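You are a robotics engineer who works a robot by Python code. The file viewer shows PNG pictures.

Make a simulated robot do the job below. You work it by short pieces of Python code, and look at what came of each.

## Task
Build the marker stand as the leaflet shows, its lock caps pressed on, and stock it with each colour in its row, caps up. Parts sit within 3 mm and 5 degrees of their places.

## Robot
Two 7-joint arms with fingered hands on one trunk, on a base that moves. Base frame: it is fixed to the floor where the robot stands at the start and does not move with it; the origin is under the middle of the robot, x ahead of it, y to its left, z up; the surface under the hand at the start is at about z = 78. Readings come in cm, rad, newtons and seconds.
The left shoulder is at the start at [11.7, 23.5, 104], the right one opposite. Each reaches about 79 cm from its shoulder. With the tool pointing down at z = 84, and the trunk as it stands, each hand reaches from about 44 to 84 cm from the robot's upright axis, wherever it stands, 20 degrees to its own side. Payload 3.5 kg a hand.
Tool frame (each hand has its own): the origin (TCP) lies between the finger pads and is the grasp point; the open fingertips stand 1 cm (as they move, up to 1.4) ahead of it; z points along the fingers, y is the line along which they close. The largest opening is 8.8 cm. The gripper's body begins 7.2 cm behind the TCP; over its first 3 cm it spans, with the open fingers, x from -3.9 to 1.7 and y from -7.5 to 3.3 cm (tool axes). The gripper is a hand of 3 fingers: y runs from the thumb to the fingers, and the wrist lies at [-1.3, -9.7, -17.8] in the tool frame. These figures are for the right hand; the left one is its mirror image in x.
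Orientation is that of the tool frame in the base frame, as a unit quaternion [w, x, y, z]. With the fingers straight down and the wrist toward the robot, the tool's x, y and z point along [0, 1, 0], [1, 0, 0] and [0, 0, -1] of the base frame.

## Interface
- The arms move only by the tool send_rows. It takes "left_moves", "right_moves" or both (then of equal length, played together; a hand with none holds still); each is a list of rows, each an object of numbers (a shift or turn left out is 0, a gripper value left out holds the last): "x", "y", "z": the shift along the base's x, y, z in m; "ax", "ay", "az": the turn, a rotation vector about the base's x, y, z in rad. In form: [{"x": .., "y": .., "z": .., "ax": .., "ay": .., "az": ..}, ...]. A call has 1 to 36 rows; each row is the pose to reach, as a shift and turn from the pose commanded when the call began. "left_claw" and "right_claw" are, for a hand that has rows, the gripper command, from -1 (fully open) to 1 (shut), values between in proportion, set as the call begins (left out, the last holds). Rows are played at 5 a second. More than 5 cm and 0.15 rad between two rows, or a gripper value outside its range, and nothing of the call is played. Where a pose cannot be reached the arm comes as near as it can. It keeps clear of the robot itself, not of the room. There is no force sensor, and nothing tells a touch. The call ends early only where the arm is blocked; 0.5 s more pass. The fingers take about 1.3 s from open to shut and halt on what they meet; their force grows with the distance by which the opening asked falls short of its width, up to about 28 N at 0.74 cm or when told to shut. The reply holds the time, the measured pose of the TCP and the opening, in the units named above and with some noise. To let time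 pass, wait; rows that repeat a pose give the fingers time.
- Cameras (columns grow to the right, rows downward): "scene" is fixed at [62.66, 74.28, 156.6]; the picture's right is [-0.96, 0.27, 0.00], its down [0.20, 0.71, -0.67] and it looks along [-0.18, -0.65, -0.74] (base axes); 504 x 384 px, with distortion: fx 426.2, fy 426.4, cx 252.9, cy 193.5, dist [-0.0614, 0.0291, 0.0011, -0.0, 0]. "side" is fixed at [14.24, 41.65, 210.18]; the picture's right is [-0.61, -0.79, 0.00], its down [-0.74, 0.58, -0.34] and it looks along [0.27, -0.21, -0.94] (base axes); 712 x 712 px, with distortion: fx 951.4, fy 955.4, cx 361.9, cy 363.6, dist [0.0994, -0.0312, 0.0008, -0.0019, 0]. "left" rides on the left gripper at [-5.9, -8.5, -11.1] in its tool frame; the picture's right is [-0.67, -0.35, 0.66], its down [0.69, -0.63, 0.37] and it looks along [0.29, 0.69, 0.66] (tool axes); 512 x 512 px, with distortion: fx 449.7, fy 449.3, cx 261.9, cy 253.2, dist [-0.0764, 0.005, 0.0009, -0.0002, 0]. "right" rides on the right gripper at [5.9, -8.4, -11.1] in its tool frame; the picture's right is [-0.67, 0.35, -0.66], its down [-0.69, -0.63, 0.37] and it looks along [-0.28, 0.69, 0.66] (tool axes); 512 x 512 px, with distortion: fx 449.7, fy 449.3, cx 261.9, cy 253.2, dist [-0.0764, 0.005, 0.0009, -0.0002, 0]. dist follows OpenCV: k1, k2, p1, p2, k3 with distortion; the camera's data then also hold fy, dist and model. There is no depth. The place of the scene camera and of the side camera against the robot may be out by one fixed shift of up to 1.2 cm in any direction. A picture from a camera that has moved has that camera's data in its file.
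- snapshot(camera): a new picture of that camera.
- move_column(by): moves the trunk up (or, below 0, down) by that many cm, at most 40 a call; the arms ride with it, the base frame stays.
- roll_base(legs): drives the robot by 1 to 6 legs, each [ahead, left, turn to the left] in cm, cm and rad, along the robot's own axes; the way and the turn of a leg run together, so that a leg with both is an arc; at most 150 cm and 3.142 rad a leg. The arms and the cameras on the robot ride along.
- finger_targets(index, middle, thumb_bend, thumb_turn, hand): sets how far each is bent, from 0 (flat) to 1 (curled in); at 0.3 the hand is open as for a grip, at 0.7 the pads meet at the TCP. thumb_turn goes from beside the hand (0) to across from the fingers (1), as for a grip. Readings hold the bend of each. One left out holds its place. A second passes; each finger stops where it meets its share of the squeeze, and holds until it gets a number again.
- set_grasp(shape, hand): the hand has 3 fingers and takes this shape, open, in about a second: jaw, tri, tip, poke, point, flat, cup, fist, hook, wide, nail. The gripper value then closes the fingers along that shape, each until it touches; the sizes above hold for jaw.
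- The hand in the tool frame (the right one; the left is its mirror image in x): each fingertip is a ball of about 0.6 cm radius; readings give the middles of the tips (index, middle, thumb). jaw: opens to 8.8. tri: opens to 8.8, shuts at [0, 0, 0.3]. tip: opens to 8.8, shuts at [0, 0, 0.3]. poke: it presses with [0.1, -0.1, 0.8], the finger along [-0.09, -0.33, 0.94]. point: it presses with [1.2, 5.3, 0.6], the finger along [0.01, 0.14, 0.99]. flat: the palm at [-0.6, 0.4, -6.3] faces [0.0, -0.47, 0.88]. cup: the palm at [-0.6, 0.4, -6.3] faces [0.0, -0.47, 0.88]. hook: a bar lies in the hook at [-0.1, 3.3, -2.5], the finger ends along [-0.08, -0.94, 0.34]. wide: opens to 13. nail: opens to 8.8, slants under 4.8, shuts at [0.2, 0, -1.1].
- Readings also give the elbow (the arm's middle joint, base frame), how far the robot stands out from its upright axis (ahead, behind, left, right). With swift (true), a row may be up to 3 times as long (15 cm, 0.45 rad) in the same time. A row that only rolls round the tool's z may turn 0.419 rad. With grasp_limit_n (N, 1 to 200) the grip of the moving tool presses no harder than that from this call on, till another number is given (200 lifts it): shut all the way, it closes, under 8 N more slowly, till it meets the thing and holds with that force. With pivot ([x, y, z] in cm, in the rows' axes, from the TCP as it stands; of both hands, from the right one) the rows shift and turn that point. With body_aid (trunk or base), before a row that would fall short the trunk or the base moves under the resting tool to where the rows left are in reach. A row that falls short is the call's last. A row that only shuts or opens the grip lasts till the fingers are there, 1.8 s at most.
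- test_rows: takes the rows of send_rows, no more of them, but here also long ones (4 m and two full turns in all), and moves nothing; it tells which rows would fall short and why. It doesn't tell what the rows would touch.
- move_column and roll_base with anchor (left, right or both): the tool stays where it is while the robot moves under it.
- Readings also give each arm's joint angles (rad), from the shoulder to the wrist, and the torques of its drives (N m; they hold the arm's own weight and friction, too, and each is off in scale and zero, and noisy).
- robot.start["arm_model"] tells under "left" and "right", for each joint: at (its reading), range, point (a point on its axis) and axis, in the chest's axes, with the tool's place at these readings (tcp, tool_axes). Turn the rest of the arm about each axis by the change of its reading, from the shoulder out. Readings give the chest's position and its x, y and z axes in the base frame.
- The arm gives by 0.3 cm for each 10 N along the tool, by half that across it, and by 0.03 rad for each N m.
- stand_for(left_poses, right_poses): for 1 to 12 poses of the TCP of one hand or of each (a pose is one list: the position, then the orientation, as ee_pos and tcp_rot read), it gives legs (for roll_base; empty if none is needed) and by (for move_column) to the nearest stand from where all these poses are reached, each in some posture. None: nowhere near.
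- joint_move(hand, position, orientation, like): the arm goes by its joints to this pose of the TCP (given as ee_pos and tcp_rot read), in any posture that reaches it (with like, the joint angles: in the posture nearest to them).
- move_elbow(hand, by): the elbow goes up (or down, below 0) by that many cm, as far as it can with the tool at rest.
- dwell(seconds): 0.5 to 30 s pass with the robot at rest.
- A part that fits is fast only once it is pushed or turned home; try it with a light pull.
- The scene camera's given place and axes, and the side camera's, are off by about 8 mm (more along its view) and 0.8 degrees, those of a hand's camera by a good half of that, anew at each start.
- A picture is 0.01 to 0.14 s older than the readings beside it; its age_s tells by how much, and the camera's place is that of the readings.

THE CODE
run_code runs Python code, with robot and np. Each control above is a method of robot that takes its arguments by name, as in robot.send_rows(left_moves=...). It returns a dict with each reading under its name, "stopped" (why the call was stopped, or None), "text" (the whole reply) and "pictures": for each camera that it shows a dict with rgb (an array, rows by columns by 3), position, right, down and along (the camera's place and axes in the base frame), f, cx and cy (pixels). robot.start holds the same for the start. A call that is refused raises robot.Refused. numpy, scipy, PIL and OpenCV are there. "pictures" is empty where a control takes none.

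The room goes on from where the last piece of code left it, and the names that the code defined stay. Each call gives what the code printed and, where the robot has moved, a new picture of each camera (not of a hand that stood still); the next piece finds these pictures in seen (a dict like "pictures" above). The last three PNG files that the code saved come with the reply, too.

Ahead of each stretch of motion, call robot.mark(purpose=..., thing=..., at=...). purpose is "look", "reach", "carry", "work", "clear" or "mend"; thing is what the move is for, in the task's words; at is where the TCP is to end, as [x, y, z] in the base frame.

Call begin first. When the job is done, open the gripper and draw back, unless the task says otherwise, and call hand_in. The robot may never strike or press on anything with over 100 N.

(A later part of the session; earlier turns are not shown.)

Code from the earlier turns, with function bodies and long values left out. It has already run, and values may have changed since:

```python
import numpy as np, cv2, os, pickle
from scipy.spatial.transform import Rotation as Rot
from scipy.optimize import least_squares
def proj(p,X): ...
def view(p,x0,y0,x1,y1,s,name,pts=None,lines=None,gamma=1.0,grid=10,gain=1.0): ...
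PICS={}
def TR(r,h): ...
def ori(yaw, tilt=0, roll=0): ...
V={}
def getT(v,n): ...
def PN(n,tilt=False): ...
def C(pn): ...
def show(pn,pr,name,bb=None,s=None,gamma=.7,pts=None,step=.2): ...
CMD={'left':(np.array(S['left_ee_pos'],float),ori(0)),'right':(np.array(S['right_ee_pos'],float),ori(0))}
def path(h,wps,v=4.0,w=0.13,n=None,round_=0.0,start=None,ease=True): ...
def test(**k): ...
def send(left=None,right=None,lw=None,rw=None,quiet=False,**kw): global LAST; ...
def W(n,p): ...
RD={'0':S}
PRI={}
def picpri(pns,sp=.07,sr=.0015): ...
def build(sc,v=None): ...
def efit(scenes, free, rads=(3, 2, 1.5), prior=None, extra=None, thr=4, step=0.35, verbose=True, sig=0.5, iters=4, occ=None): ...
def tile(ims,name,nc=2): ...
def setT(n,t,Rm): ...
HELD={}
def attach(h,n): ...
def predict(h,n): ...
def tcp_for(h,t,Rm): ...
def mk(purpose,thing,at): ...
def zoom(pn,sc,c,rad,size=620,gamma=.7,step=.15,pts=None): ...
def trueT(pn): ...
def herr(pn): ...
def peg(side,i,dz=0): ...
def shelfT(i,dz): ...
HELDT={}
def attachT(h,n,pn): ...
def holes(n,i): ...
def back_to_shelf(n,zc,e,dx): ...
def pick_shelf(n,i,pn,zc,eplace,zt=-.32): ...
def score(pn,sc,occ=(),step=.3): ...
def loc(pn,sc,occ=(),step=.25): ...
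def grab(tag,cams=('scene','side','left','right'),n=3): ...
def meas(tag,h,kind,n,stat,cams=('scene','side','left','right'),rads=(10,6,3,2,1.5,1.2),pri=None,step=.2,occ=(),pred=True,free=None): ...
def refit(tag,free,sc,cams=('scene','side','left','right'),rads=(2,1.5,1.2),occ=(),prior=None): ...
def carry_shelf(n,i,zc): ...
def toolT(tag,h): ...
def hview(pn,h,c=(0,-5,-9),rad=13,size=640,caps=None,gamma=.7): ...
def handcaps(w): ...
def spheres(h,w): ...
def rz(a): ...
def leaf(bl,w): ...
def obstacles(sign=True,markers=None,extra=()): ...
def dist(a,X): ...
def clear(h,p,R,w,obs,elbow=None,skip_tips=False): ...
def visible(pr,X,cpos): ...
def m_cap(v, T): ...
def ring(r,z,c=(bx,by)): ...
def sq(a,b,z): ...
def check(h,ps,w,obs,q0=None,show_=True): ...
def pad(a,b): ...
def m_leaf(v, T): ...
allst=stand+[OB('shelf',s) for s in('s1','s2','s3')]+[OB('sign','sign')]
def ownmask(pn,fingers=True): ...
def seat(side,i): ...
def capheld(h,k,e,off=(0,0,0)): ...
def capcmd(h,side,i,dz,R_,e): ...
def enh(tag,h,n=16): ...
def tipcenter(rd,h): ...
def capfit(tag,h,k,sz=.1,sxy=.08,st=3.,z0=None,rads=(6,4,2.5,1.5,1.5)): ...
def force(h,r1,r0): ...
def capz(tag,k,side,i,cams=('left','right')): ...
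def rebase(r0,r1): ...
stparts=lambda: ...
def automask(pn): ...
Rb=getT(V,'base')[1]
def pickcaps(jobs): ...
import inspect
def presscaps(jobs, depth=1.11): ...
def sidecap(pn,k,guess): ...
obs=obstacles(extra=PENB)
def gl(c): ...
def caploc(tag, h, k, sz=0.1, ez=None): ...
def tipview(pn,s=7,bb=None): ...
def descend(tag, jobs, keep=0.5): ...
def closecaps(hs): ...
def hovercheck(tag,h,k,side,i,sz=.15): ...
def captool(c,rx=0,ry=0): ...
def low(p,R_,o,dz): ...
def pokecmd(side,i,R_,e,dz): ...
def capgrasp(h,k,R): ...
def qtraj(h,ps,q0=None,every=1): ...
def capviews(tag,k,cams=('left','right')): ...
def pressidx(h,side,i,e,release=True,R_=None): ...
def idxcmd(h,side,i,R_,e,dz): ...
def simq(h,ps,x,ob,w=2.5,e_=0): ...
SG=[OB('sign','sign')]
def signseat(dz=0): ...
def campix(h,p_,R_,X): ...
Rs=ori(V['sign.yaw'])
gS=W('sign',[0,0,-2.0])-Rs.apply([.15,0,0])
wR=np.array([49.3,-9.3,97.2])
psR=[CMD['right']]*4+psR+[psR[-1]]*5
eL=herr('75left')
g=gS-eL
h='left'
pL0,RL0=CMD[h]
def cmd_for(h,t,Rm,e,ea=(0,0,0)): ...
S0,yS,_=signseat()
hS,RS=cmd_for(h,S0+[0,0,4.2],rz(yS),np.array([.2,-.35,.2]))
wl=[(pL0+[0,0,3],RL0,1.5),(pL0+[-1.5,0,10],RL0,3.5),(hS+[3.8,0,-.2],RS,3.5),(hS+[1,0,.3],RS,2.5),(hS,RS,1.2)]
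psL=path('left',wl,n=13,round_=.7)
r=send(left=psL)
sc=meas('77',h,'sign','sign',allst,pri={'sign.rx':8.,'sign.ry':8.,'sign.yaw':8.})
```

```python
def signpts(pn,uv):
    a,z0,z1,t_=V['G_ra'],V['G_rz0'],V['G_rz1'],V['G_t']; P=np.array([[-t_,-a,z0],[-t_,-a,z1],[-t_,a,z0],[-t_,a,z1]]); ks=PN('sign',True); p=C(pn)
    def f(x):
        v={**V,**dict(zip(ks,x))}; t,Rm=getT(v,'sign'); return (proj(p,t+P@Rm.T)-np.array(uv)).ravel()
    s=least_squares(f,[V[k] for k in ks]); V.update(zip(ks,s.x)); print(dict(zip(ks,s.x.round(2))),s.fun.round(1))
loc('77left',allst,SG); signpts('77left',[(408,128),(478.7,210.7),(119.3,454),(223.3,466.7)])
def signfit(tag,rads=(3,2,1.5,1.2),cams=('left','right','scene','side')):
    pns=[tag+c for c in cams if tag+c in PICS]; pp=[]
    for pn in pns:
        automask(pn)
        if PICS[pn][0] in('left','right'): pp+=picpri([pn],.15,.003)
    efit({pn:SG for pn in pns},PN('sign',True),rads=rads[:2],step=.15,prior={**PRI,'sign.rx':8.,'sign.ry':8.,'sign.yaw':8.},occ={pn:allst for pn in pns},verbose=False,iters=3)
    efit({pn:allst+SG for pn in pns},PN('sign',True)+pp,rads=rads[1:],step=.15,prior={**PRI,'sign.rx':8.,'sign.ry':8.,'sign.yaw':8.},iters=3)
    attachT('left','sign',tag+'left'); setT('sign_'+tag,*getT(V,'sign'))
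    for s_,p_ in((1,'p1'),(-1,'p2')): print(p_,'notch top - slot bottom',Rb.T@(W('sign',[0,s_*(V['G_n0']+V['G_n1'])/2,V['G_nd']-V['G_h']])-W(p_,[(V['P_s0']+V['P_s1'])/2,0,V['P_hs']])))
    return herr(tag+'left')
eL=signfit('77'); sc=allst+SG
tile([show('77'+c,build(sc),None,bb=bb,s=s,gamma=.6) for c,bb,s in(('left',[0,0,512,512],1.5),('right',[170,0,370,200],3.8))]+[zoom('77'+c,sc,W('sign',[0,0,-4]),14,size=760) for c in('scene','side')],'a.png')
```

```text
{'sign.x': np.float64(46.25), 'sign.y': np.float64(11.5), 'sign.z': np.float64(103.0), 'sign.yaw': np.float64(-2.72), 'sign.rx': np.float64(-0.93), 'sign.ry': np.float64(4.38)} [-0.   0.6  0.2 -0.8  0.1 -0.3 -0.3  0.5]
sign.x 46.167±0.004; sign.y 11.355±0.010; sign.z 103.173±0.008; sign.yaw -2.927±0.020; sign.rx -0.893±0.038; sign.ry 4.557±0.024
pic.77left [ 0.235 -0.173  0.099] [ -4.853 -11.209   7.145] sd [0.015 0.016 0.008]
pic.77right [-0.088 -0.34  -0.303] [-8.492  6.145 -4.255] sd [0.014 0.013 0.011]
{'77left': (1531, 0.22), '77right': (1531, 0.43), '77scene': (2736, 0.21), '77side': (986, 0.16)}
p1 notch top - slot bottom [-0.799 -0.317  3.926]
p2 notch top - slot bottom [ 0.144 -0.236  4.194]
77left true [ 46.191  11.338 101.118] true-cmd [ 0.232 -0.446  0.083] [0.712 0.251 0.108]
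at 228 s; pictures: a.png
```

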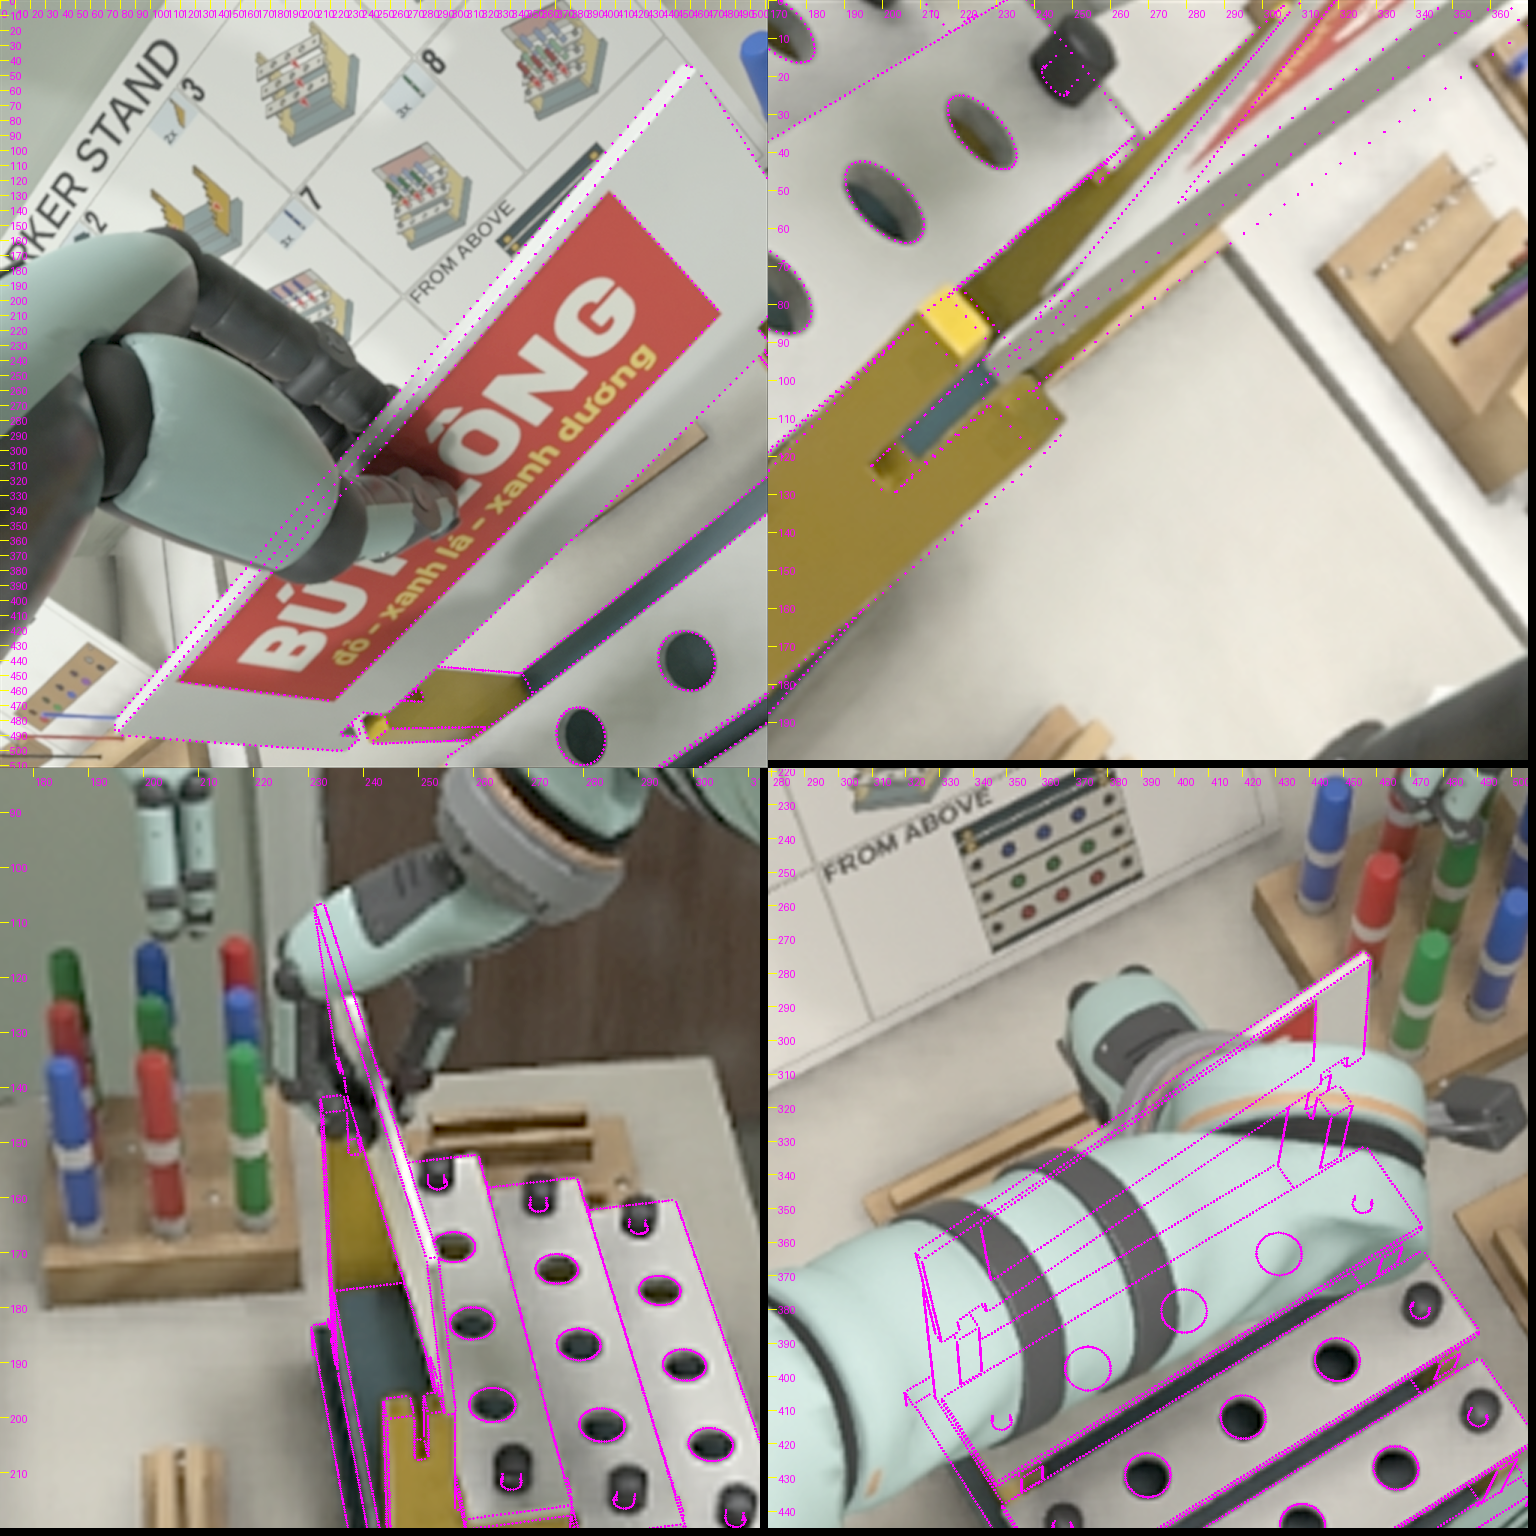

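```python
loc('77right',allst,SG); loc('77left',allst,SG); signpts('77left',[(408,128),(478.7,210.7),(119.3,454),(223.3,466.7)])
eL=signfit('77',cams=('left','scene','side'))
tile([show('77'+c,build(sc),None,bb=bb,s=s,gamma=.6) for c,bb,s in(('right',[170,0,370,200],3.8),('left',[190,420,310,512],6))]+[zoom('77'+c,sc,W('sign',[0,0,-4]),9,size=760) for c in('scene',)],'a.png')
```

```text
{'sign.x': np.float64(46.2), 'sign.y': np.float64(11.34), 'sign.z': np.float64(103.02), 'sign.yaw': np.float64(-2.49), 'sign.rx': np.float64(-0.35), 'sign.ry': np.float64(4.25)} [-0.   0.6  0.2 -0.8  0.1 -0.3 -0.3  0.5]
sign.x 46.130±0.005; sign.y 11.516±0.013; sign.z 103.290±0.013; sign.yaw -3.411±0.032; sign.rx -1.787±0.064; sign.ry 4.514±0.027
pic.77left [-0.078  0.041  0.019] [ 4.263 -0.542  1.263] sd [0.025 0.018 0.009]
{'77left': (1553, 0.21), '77scene': (2736, 0.2), '77side': (980, 0.17)}
p1 notch top - slot bottom [-0.783 -0.265  3.914]
p2 notch top - slot bottom [ 0.037 -0.184  4.445]
77left true [ 46.166  11.461 101.221] true-cmd [ 0.206 -0.322  0.186] [-0.091  0.313 -0.226]
at 228 s; pictures: a.png
```

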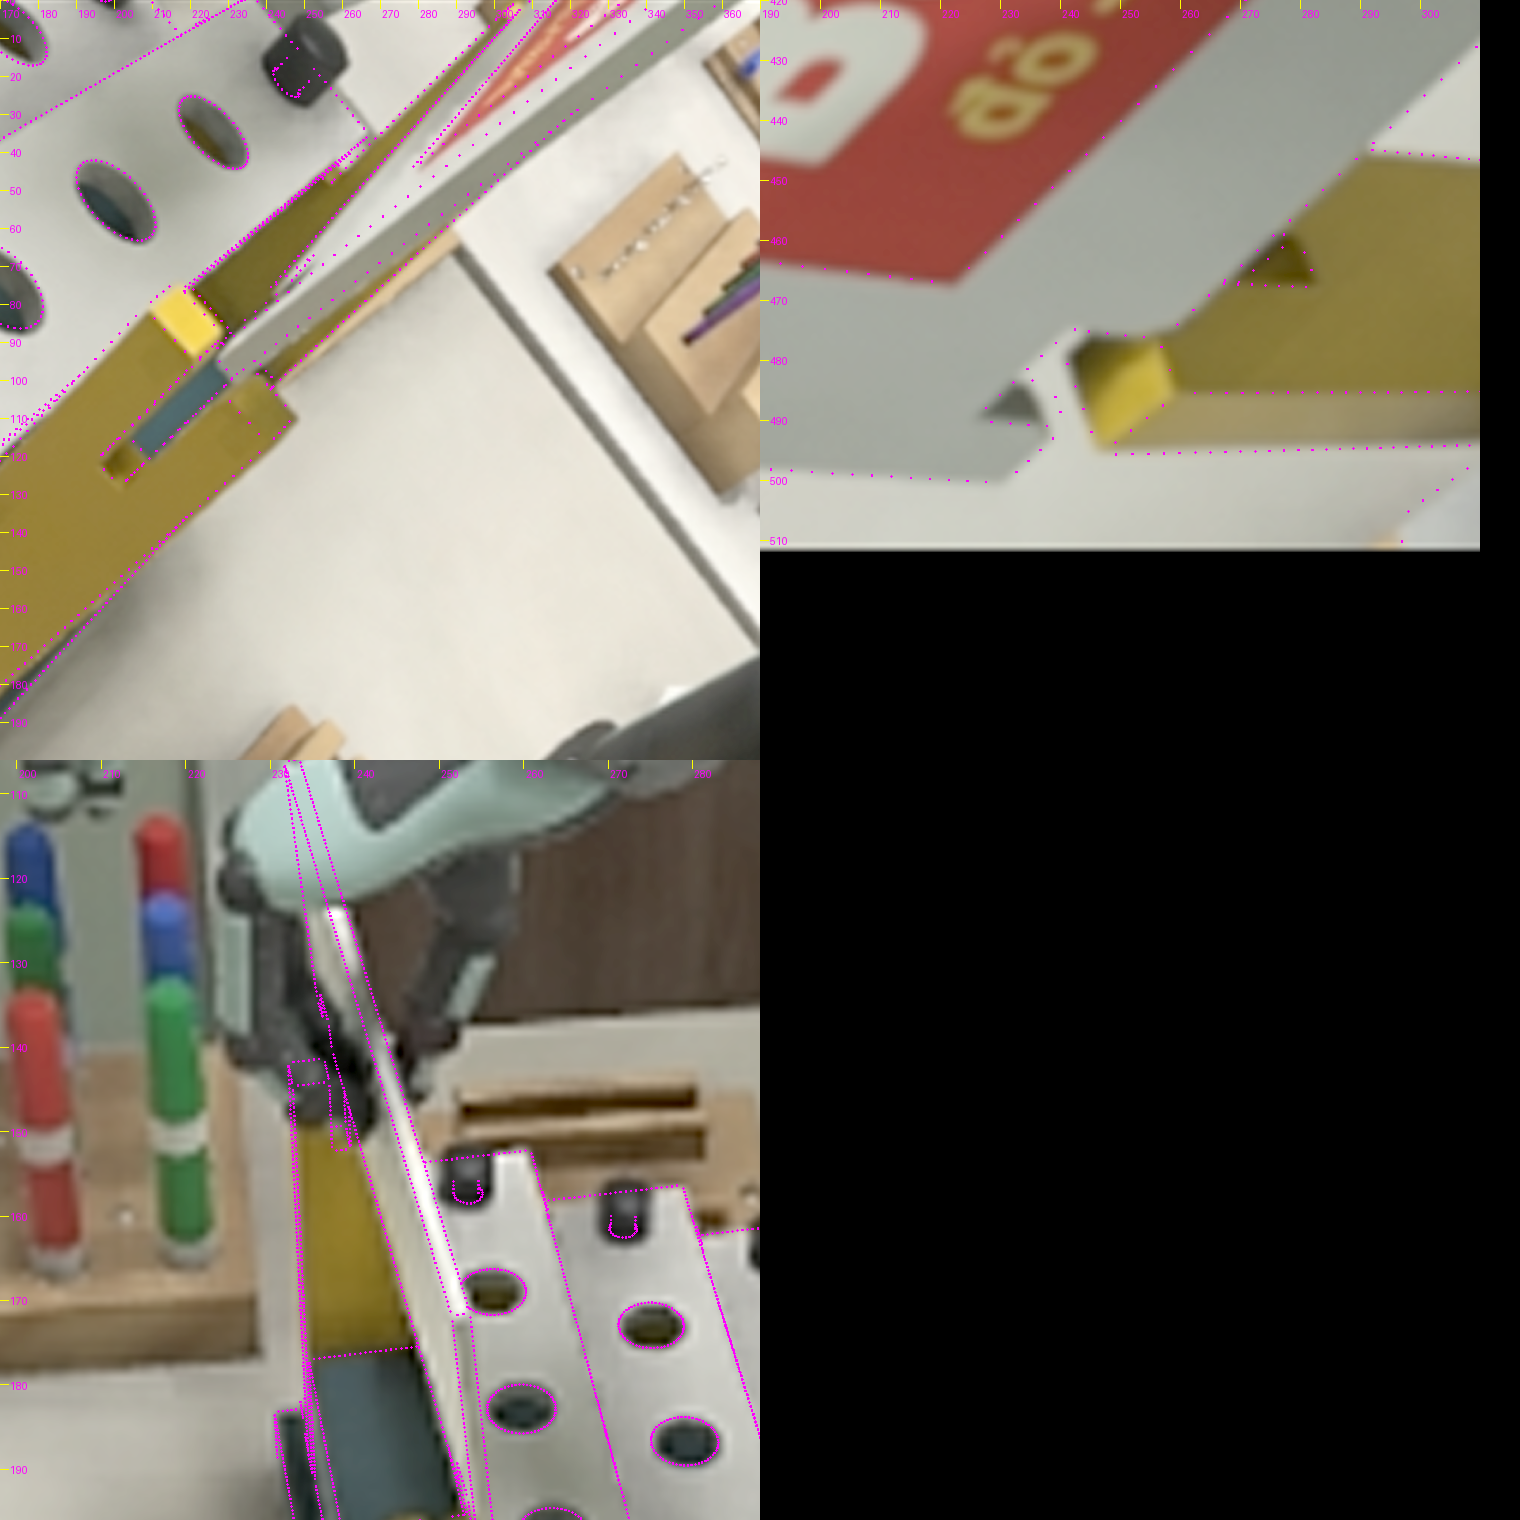

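```python
eL=signfit('77',rads=(2.5,2,1.5,1.2))
def movepart(h,n,t,Rm):
    # command that takes the held part from its measured pose to (t,Rm)
    t0,R0_=getT(V,n); dR=Rot.from_matrix(Rm@R0_.T); p,Rq=CMD[h]; pt=trueT(LASTTAG+h)[0]
    return p+(np.array(t)+dR.apply(pt-t0)-pt), dR*Rq
LASTTAG='77'; g,Rg=movepart('left','sign',S0+[0,0,3.8],rz(yS)); print(g-CMD['left'][0],np.degrees((Rg*CMD['left'][1].inv()).as_rotvec()))
r=send(left=path('left',[(g,Rg,.5)],n=3)); grab('78')
def signpred(tag):
    for c in('left','right'): loc(tag+c,allst,SG)
    t,Rt=trueT(tag+'left'); a,b=HELDT['left']; setT('sign',t+Rt@a,Rt@b.as_matrix())
setT('sign',S0+[0,0,3.8],rz(yS)); signpred('78'); signfit('78',rads=(5,3,2,1.5),cams=('left','scene','side')); eL=signfit('78',rads=(2,2,1.5,1.2))
def signviews(tag): tile([show(tag+c,build(sc),None,bb=bb,s=s,gamma=.6) for c,bb,s in(('right',[170,0,370,200],3.8),('left',[0,0,512,512],1.5))]+[zoom(tag+'scene',sc,W('p1',[6.7,0,15]),4,size=760),zoom(tag+'left',sc,W('p1',[6.7,0,15]),2.5,size=760,step=.05)],'a.png')
signviews('78')
```

```text
sign.x 46.116±0.004; sign.y 11.489±0.009; sign.z 103.258±0.009; sign.yaw -3.342±0.015; sign.rx -1.638±0.034; sign.ry 4.503±0.023
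pic.77left [-0.001  0.043  0.017] [ 4.16  -3.087  1.947] sd [0.014 0.014 0.008]
pic.77right [-0.074 -0.001 -0.284] [-0.969  3.688  1.387] sd [0.013 0.011 0.01 ]
{'77left': (1552, 0.21), '77right': (1855, 0.3), '77scene': (2737, 0.2), '77side': (980, 0.17)}
p1 notch top - slot bottom [-0.801 -0.275  3.904]
p2 notch top - slot bottom [ 0.036 -0.195  4.391]
77left true [ 46.147  11.442 101.198] true-cmd [ 0.188 -0.342  0.163] [ 0.021  0.216 -0.197]
[ 0.015  0.065 -0.315] [ 1.263 -4.622 -2.772]
left t=229.4 [ 46.07  11.7  100.89] err [ 0.095 -0.149  0.17 ] [ 0.31  0.31 -0.17] w 0.07 tips [[-0.47, 0.42, 0.34], [0.86, 0.34, 0.31], [-0.14, -0.7, 0.19]] 
   q [2.688, 0.857, -1.775, 2.161, 1.997, -1.518, 2.286] tq [9.7, 2.8, 3.19, -4.4, -0.36, -0.23, 0.08] elb [36.92, 40.99, 128.4]
sign.x 45.915±0.004; sign.y 11.638±0.012; sign.z 102.978±0.012; sign.yaw -6.315±0.028; sign.rx 0.125±0.060; sign.ry 0.190±0.024
pic.78left [-0.221  0.061 -0.033] [6.475 0.42  1.786] sd [0.023 0.015 0.009]
{'78left': (1520, 0.21), '78scene': (2772, 0.19), '78side': (1033, 0.15)}
p1 notch top - slot bottom [-0.049  0.108  3.859]
p2 notch top - slot bottom [-0.127  0.157  3.827]
78left true [ 46.108  11.636 100.92 ] true-cmd [ 0.133 -0.213  0.2  ] [ 0.208  0.188 -0.475]
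sign.x 45.913±0.003; sign.y 11.629±0.008; sign.z 102.970±0.008; sign.yaw -6.284±0.016; sign.rx 0.176±0.037; sign.ry 0.168±0.022
pic.78left [-0.198  0.054 -0.032] [ 6.178 -0.38   2.033] sd [0.014 0.013 0.007]
pic.78right [ 0.112 -0.12  -0.246] [-3.281  0.174 -2.481] sd [0.013 0.012 0.01 ]
{'78left': (1506, 0.2), '78right': (1629, 0.42), '78scene': (2755, 0.19), '78side': (1023, 0.15)}
p1 notch top - slot bottom [-0.052  0.104  3.858]
p2 notch top - slot bottom [-0.121  0.154  3.812]
78left true [ 46.106  11.629 100.913] true-cmd [ 0.131 -0.22   0.192] [ 0.248  0.165 -0.454]
at 229 s; pictures: scene, left, side, a.png
```

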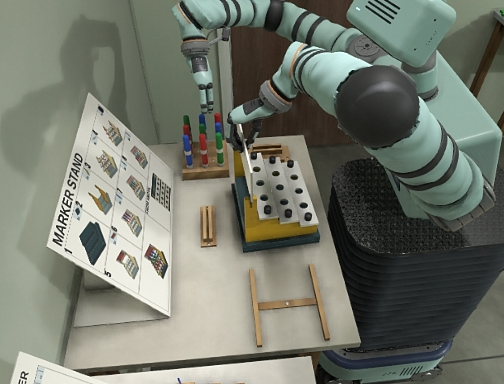

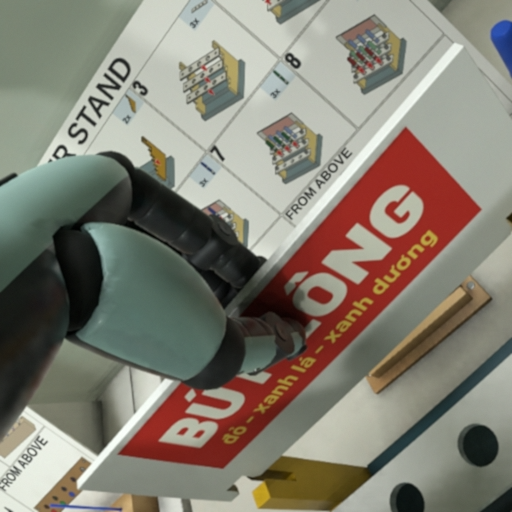

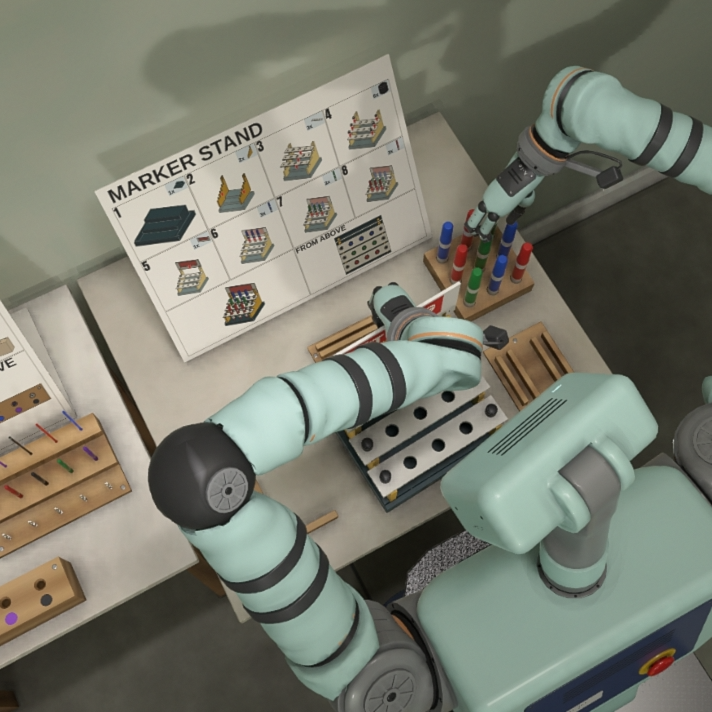

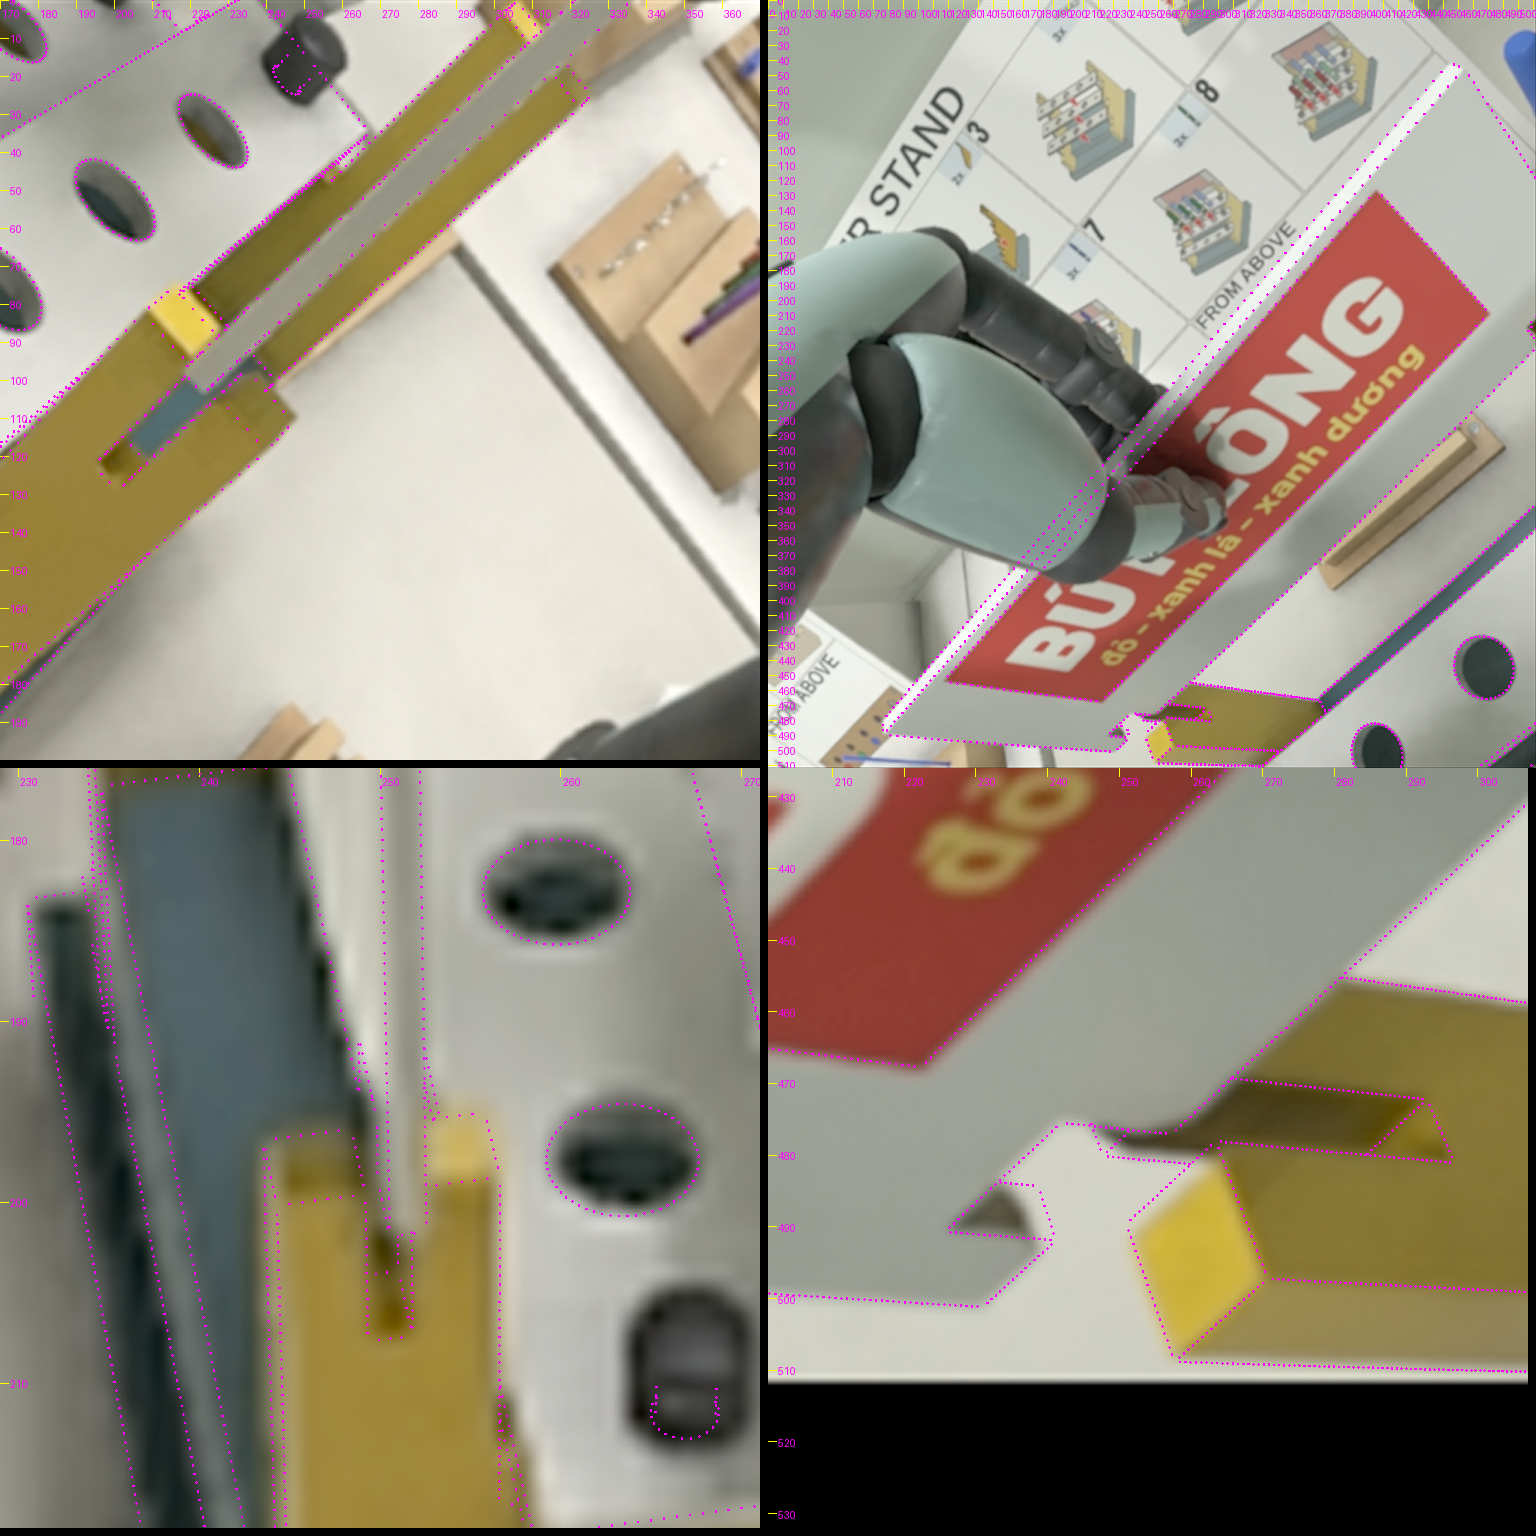

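```python
LASTTAG='78'; g,Rg=movepart('left','sign',S0+[0,0,2.75],rz(yS)); p0_=CMD['left'][0]
r=send(left=[(np.r_[g[:2],p0_[2]-.25],Rg),(np.r_[g[:2],p0_[2]-.7],Rg),(g,Rg)]); print(force('left',r,RD['78'])); grab('79')
setT('sign',S0+[0,0,2.75],rz(yS)); signpred('79'); signfit('79',rads=(3,2,1.5),cams=('left','scene','side')); eL=signfit('79',rads=(2,2,1.5,1.2))
def signviews(tag): tile([show(tag+c,build(sc),None,bb=bb,s=s,gamma=.6) for c,bb,s in(('right',[185,65,265,145],9.5),)]+[view(C(tag+'right'),185,65,265,145,9.5,None,gamma=.6),view(C(tag+'right'),265,0,345,60,9.5,None,gamma=.6),zoom(tag+'scene',sc,W('p1',[6.7,0,15]),4,size=760)],'a.png')
signviews('79')
```

```text
left t=230.3 [46.25 11.46 99.86] err [ 0.216 -0.269  0.224] [-0.28  0.11  0.21] w 0.07 tips [[-0.47, 0.42, 0.34], [0.86, 0.34, 0.31], [-0.14, -0.7, 0.19]] 
   q [2.67, 0.843, -1.787, 2.175, 1.955, -1.506, 2.33] tq [10.26, 1.92, 3.39, -3.83, -0.35, -0.23, 0.1] elb [37.33, 40.48, 128.06]
[ 0.8 -0.1 -0.3]
sign.x 46.096±0.004; sign.y 11.487±0.011; sign.z 101.913±0.011; sign.yaw -6.249±0.028; sign.rx -0.740±0.061; sign.ry 0.707±0.025
pic.79left [-0.188  0.085 -0.067] [5.75  2.372 2.773] sd [0.023 0.015 0.009]
{'79left': (1466, 0.21), '79scene': (2749, 0.19), '79side': (1014, 0.14)}
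p1 notch top - slot bottom [ 0.074 -0.129  2.667]
p2 notch top - slot bottom [ 0.018 -0.078  2.89 ]
79left true [46.266 11.455 99.855] true-cmd [ 0.232 -0.274  0.219] [-0.136  0.081 -0.194]
sign.x 46.096±0.003; sign.y 11.471±0.007; sign.z 101.926±0.008; sign.yaw -6.203±0.014; sign.rx -0.712±0.037; sign.ry 0.797±0.021
pic.79left [-0.191  0.064 -0.086] [5.21  2.328 2.704] sd [0.014 0.013 0.007]
pic.79right [ 0.075 -0.222 -0.288] [-5.892  0.739 -2.857] sd [0.013 0.012 0.011]
{'79left': (1464, 0.21), '79right': (1943, 0.3), '79scene': (2746, 0.2), '79side': (1012, 0.12)}
p1 notch top - slot bottom [ 0.058 -0.141  2.685]
p2 notch top - slot bottom [ 0.016 -0.09   2.9  ]
79left true [46.258 11.443 99.875] true-cmd [ 0.224 -0.286  0.239] [-0.126  0.097 -0.169]
at 230 s; pictures: scene, left, side, a.png
```

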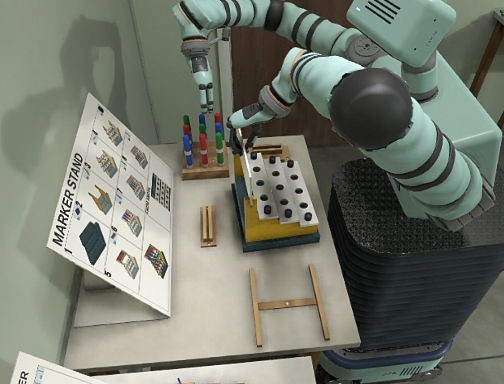

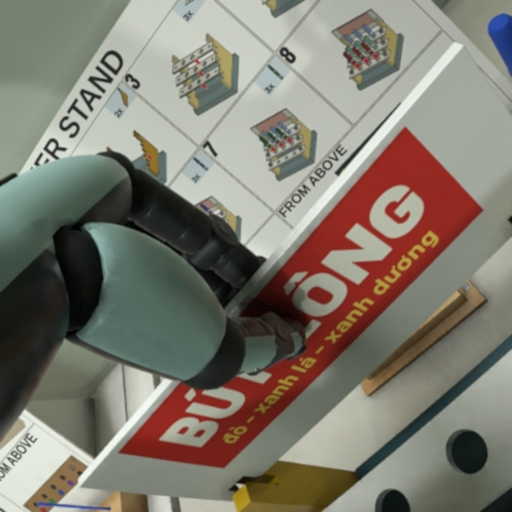

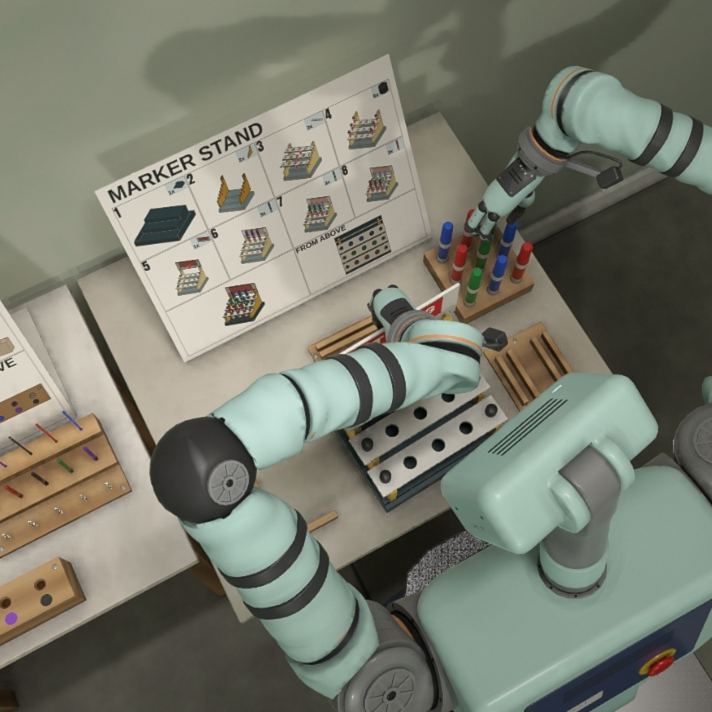

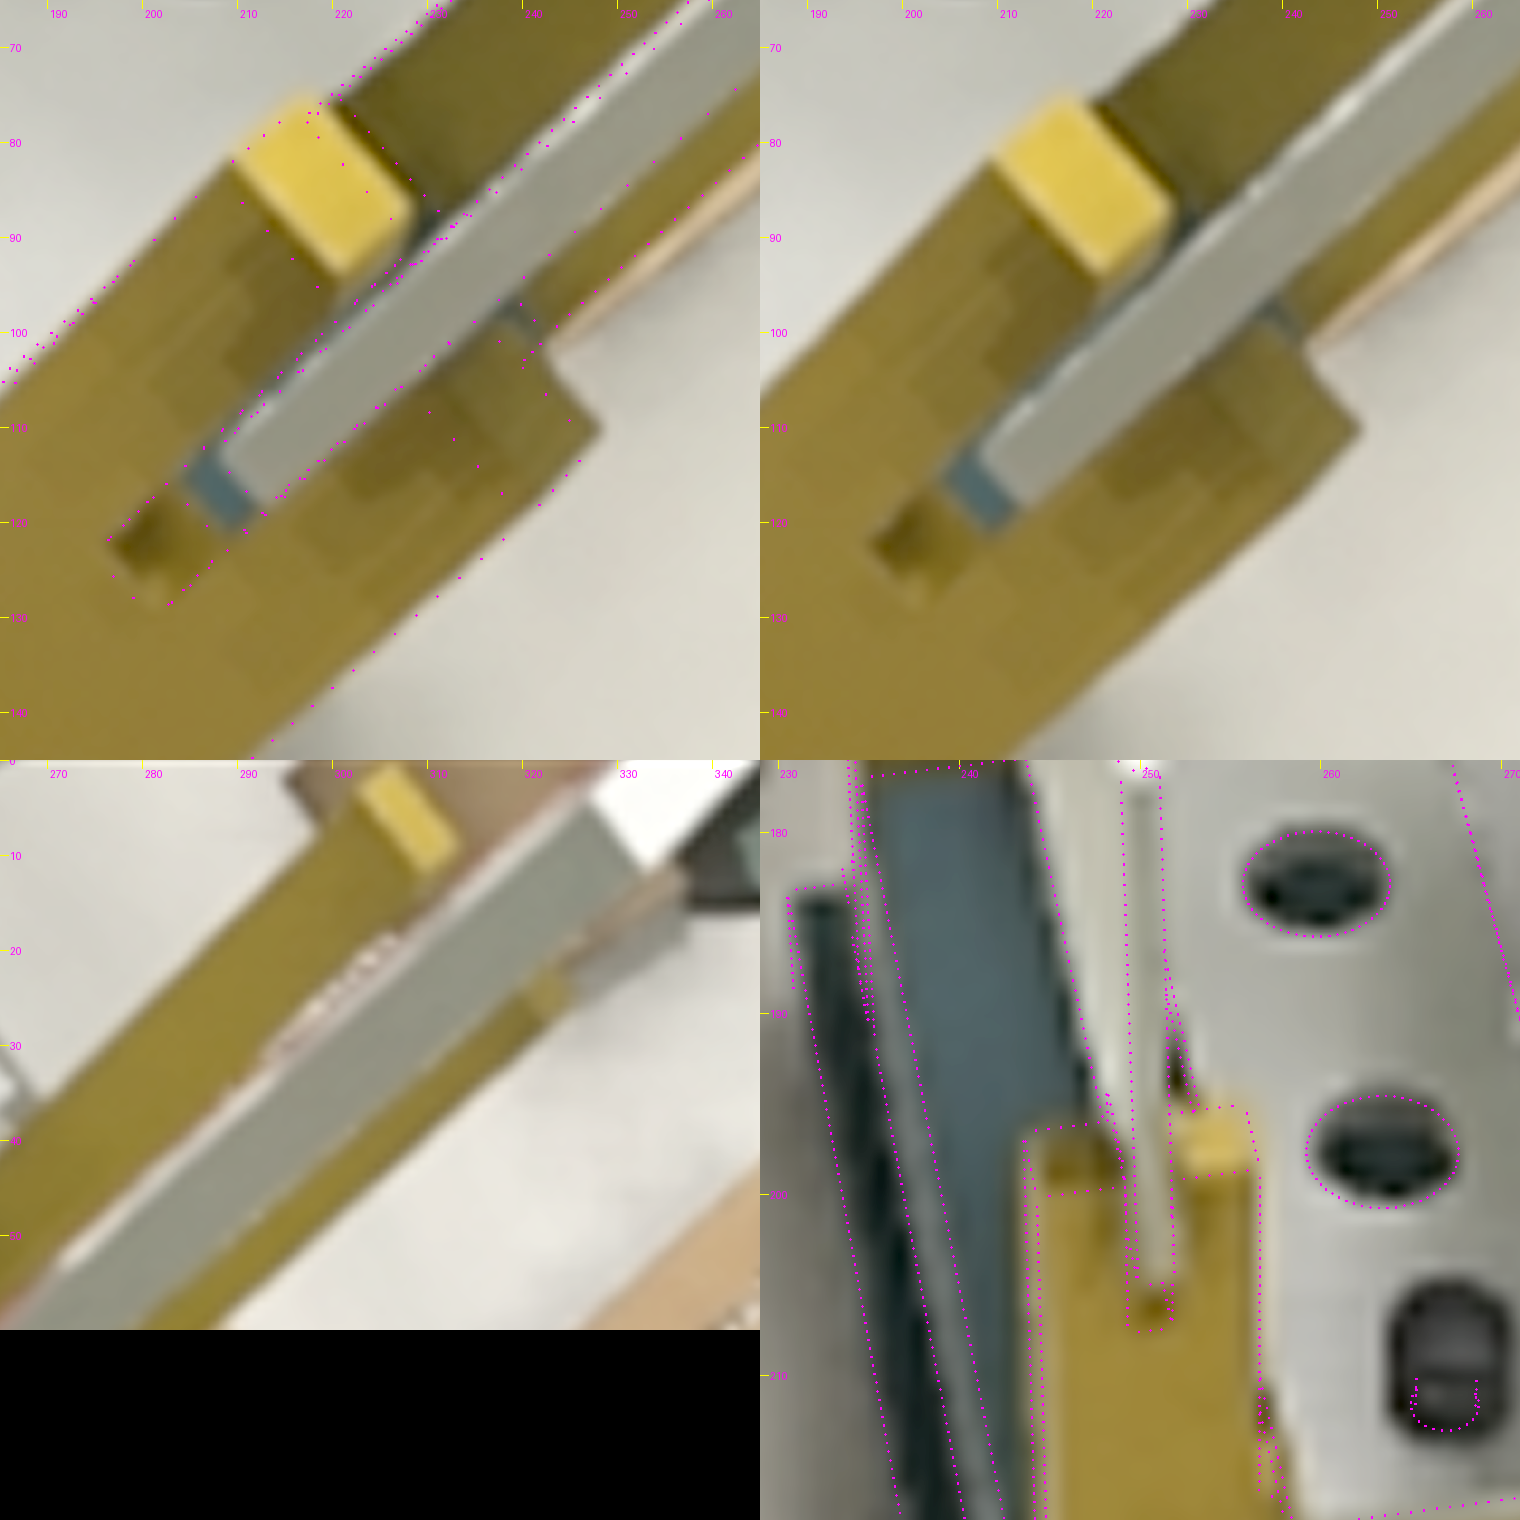

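```python
p0_,Rg=CMD['left']; g=p0_+Rb@[-.035,.07,0]
r=send(left=[(g-[0,0,.15],Rg),(g-[0,0,.45],Rg),(g-[0,0,.75],Rg),(g-[0,0,1.0],Rg)]); print(force('left',r,RD['79'])); grab('80')
V['sign.z']-=1; signpred('80'); signfit('80',rads=(4,3,2,1.5),cams=('left','scene','side')); eL=signfit('80',rads=(2,2,1.5,1.2)); signviews('80')
```

```text
left t=231.4 [46.15 11.57 98.72] err [ 0.143 -0.232  0.084] [-0.28  0.11  0.21] w 0.1 tips [[-0.47, 0.42, 0.34], [0.96, 0.38, 0.31], [0.05, -0.68, 0.18]] 
   q [2.658, 0.831, -1.798, 2.192, 1.925, -1.497, 2.36] tq [9.67, 2.17, 3.25, -3.72, -0.42, -0.25, 0.08] elb [37.75, 40.35, 127.71]
[-0.7  0.1  0.7]
sign.x 45.941±0.004; sign.y 11.531±0.010; sign.z 100.857±0.010; sign.yaw -5.956±0.027; sign.rx -0.052±0.060; sign.ry -0.193±0.025
pic.80left [-0.086  0.009 -0.023] [ 5.751 -0.236  0.979] sd [0.022 0.014 0.008]
{'80left': (1446, 0.21), '80scene': (2680, 0.19), '80side': (999, 0.15)}
p1 notch top - slot bottom [-0.018 -0.017  1.712]
p2 notch top - slot bottom [0.01  0.033 1.733]
80left true [46.146 11.519 98.803] true-cmd [ 0.14  -0.283  0.167] [-0.166  0.042 -0.199]
sign.x 45.935±0.003; sign.y 11.511±0.007; sign.z 100.895±0.007; sign.yaw -5.875±0.014; sign.rx -0.064±0.032; sign.ry -0.081±0.021
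pic.80left [-0.112 -0.022 -0.064] [5.205 0.333 0.111] sd [0.012 0.012 0.006]
pic.80right [ 0.067 -0.188 -0.289] [-5.339  0.766 -1.752] sd [0.012 0.012 0.01 ]
{'80left': (1442, 0.22), '80right': (1925, 0.3), '80scene': (2700, 0.2), '80side': (992, 0.13)}
p1 notch top - slot bottom [-0.047 -0.04   1.748]
p2 notch top - slot bottom [0.005 0.011 1.772]
80left true [46.13  11.502 98.848] true-cmd [ 0.123 -0.3    0.212] [-0.208  0.076 -0.16 ]
at 231 s; pictures: scene, left, side, a.png
```

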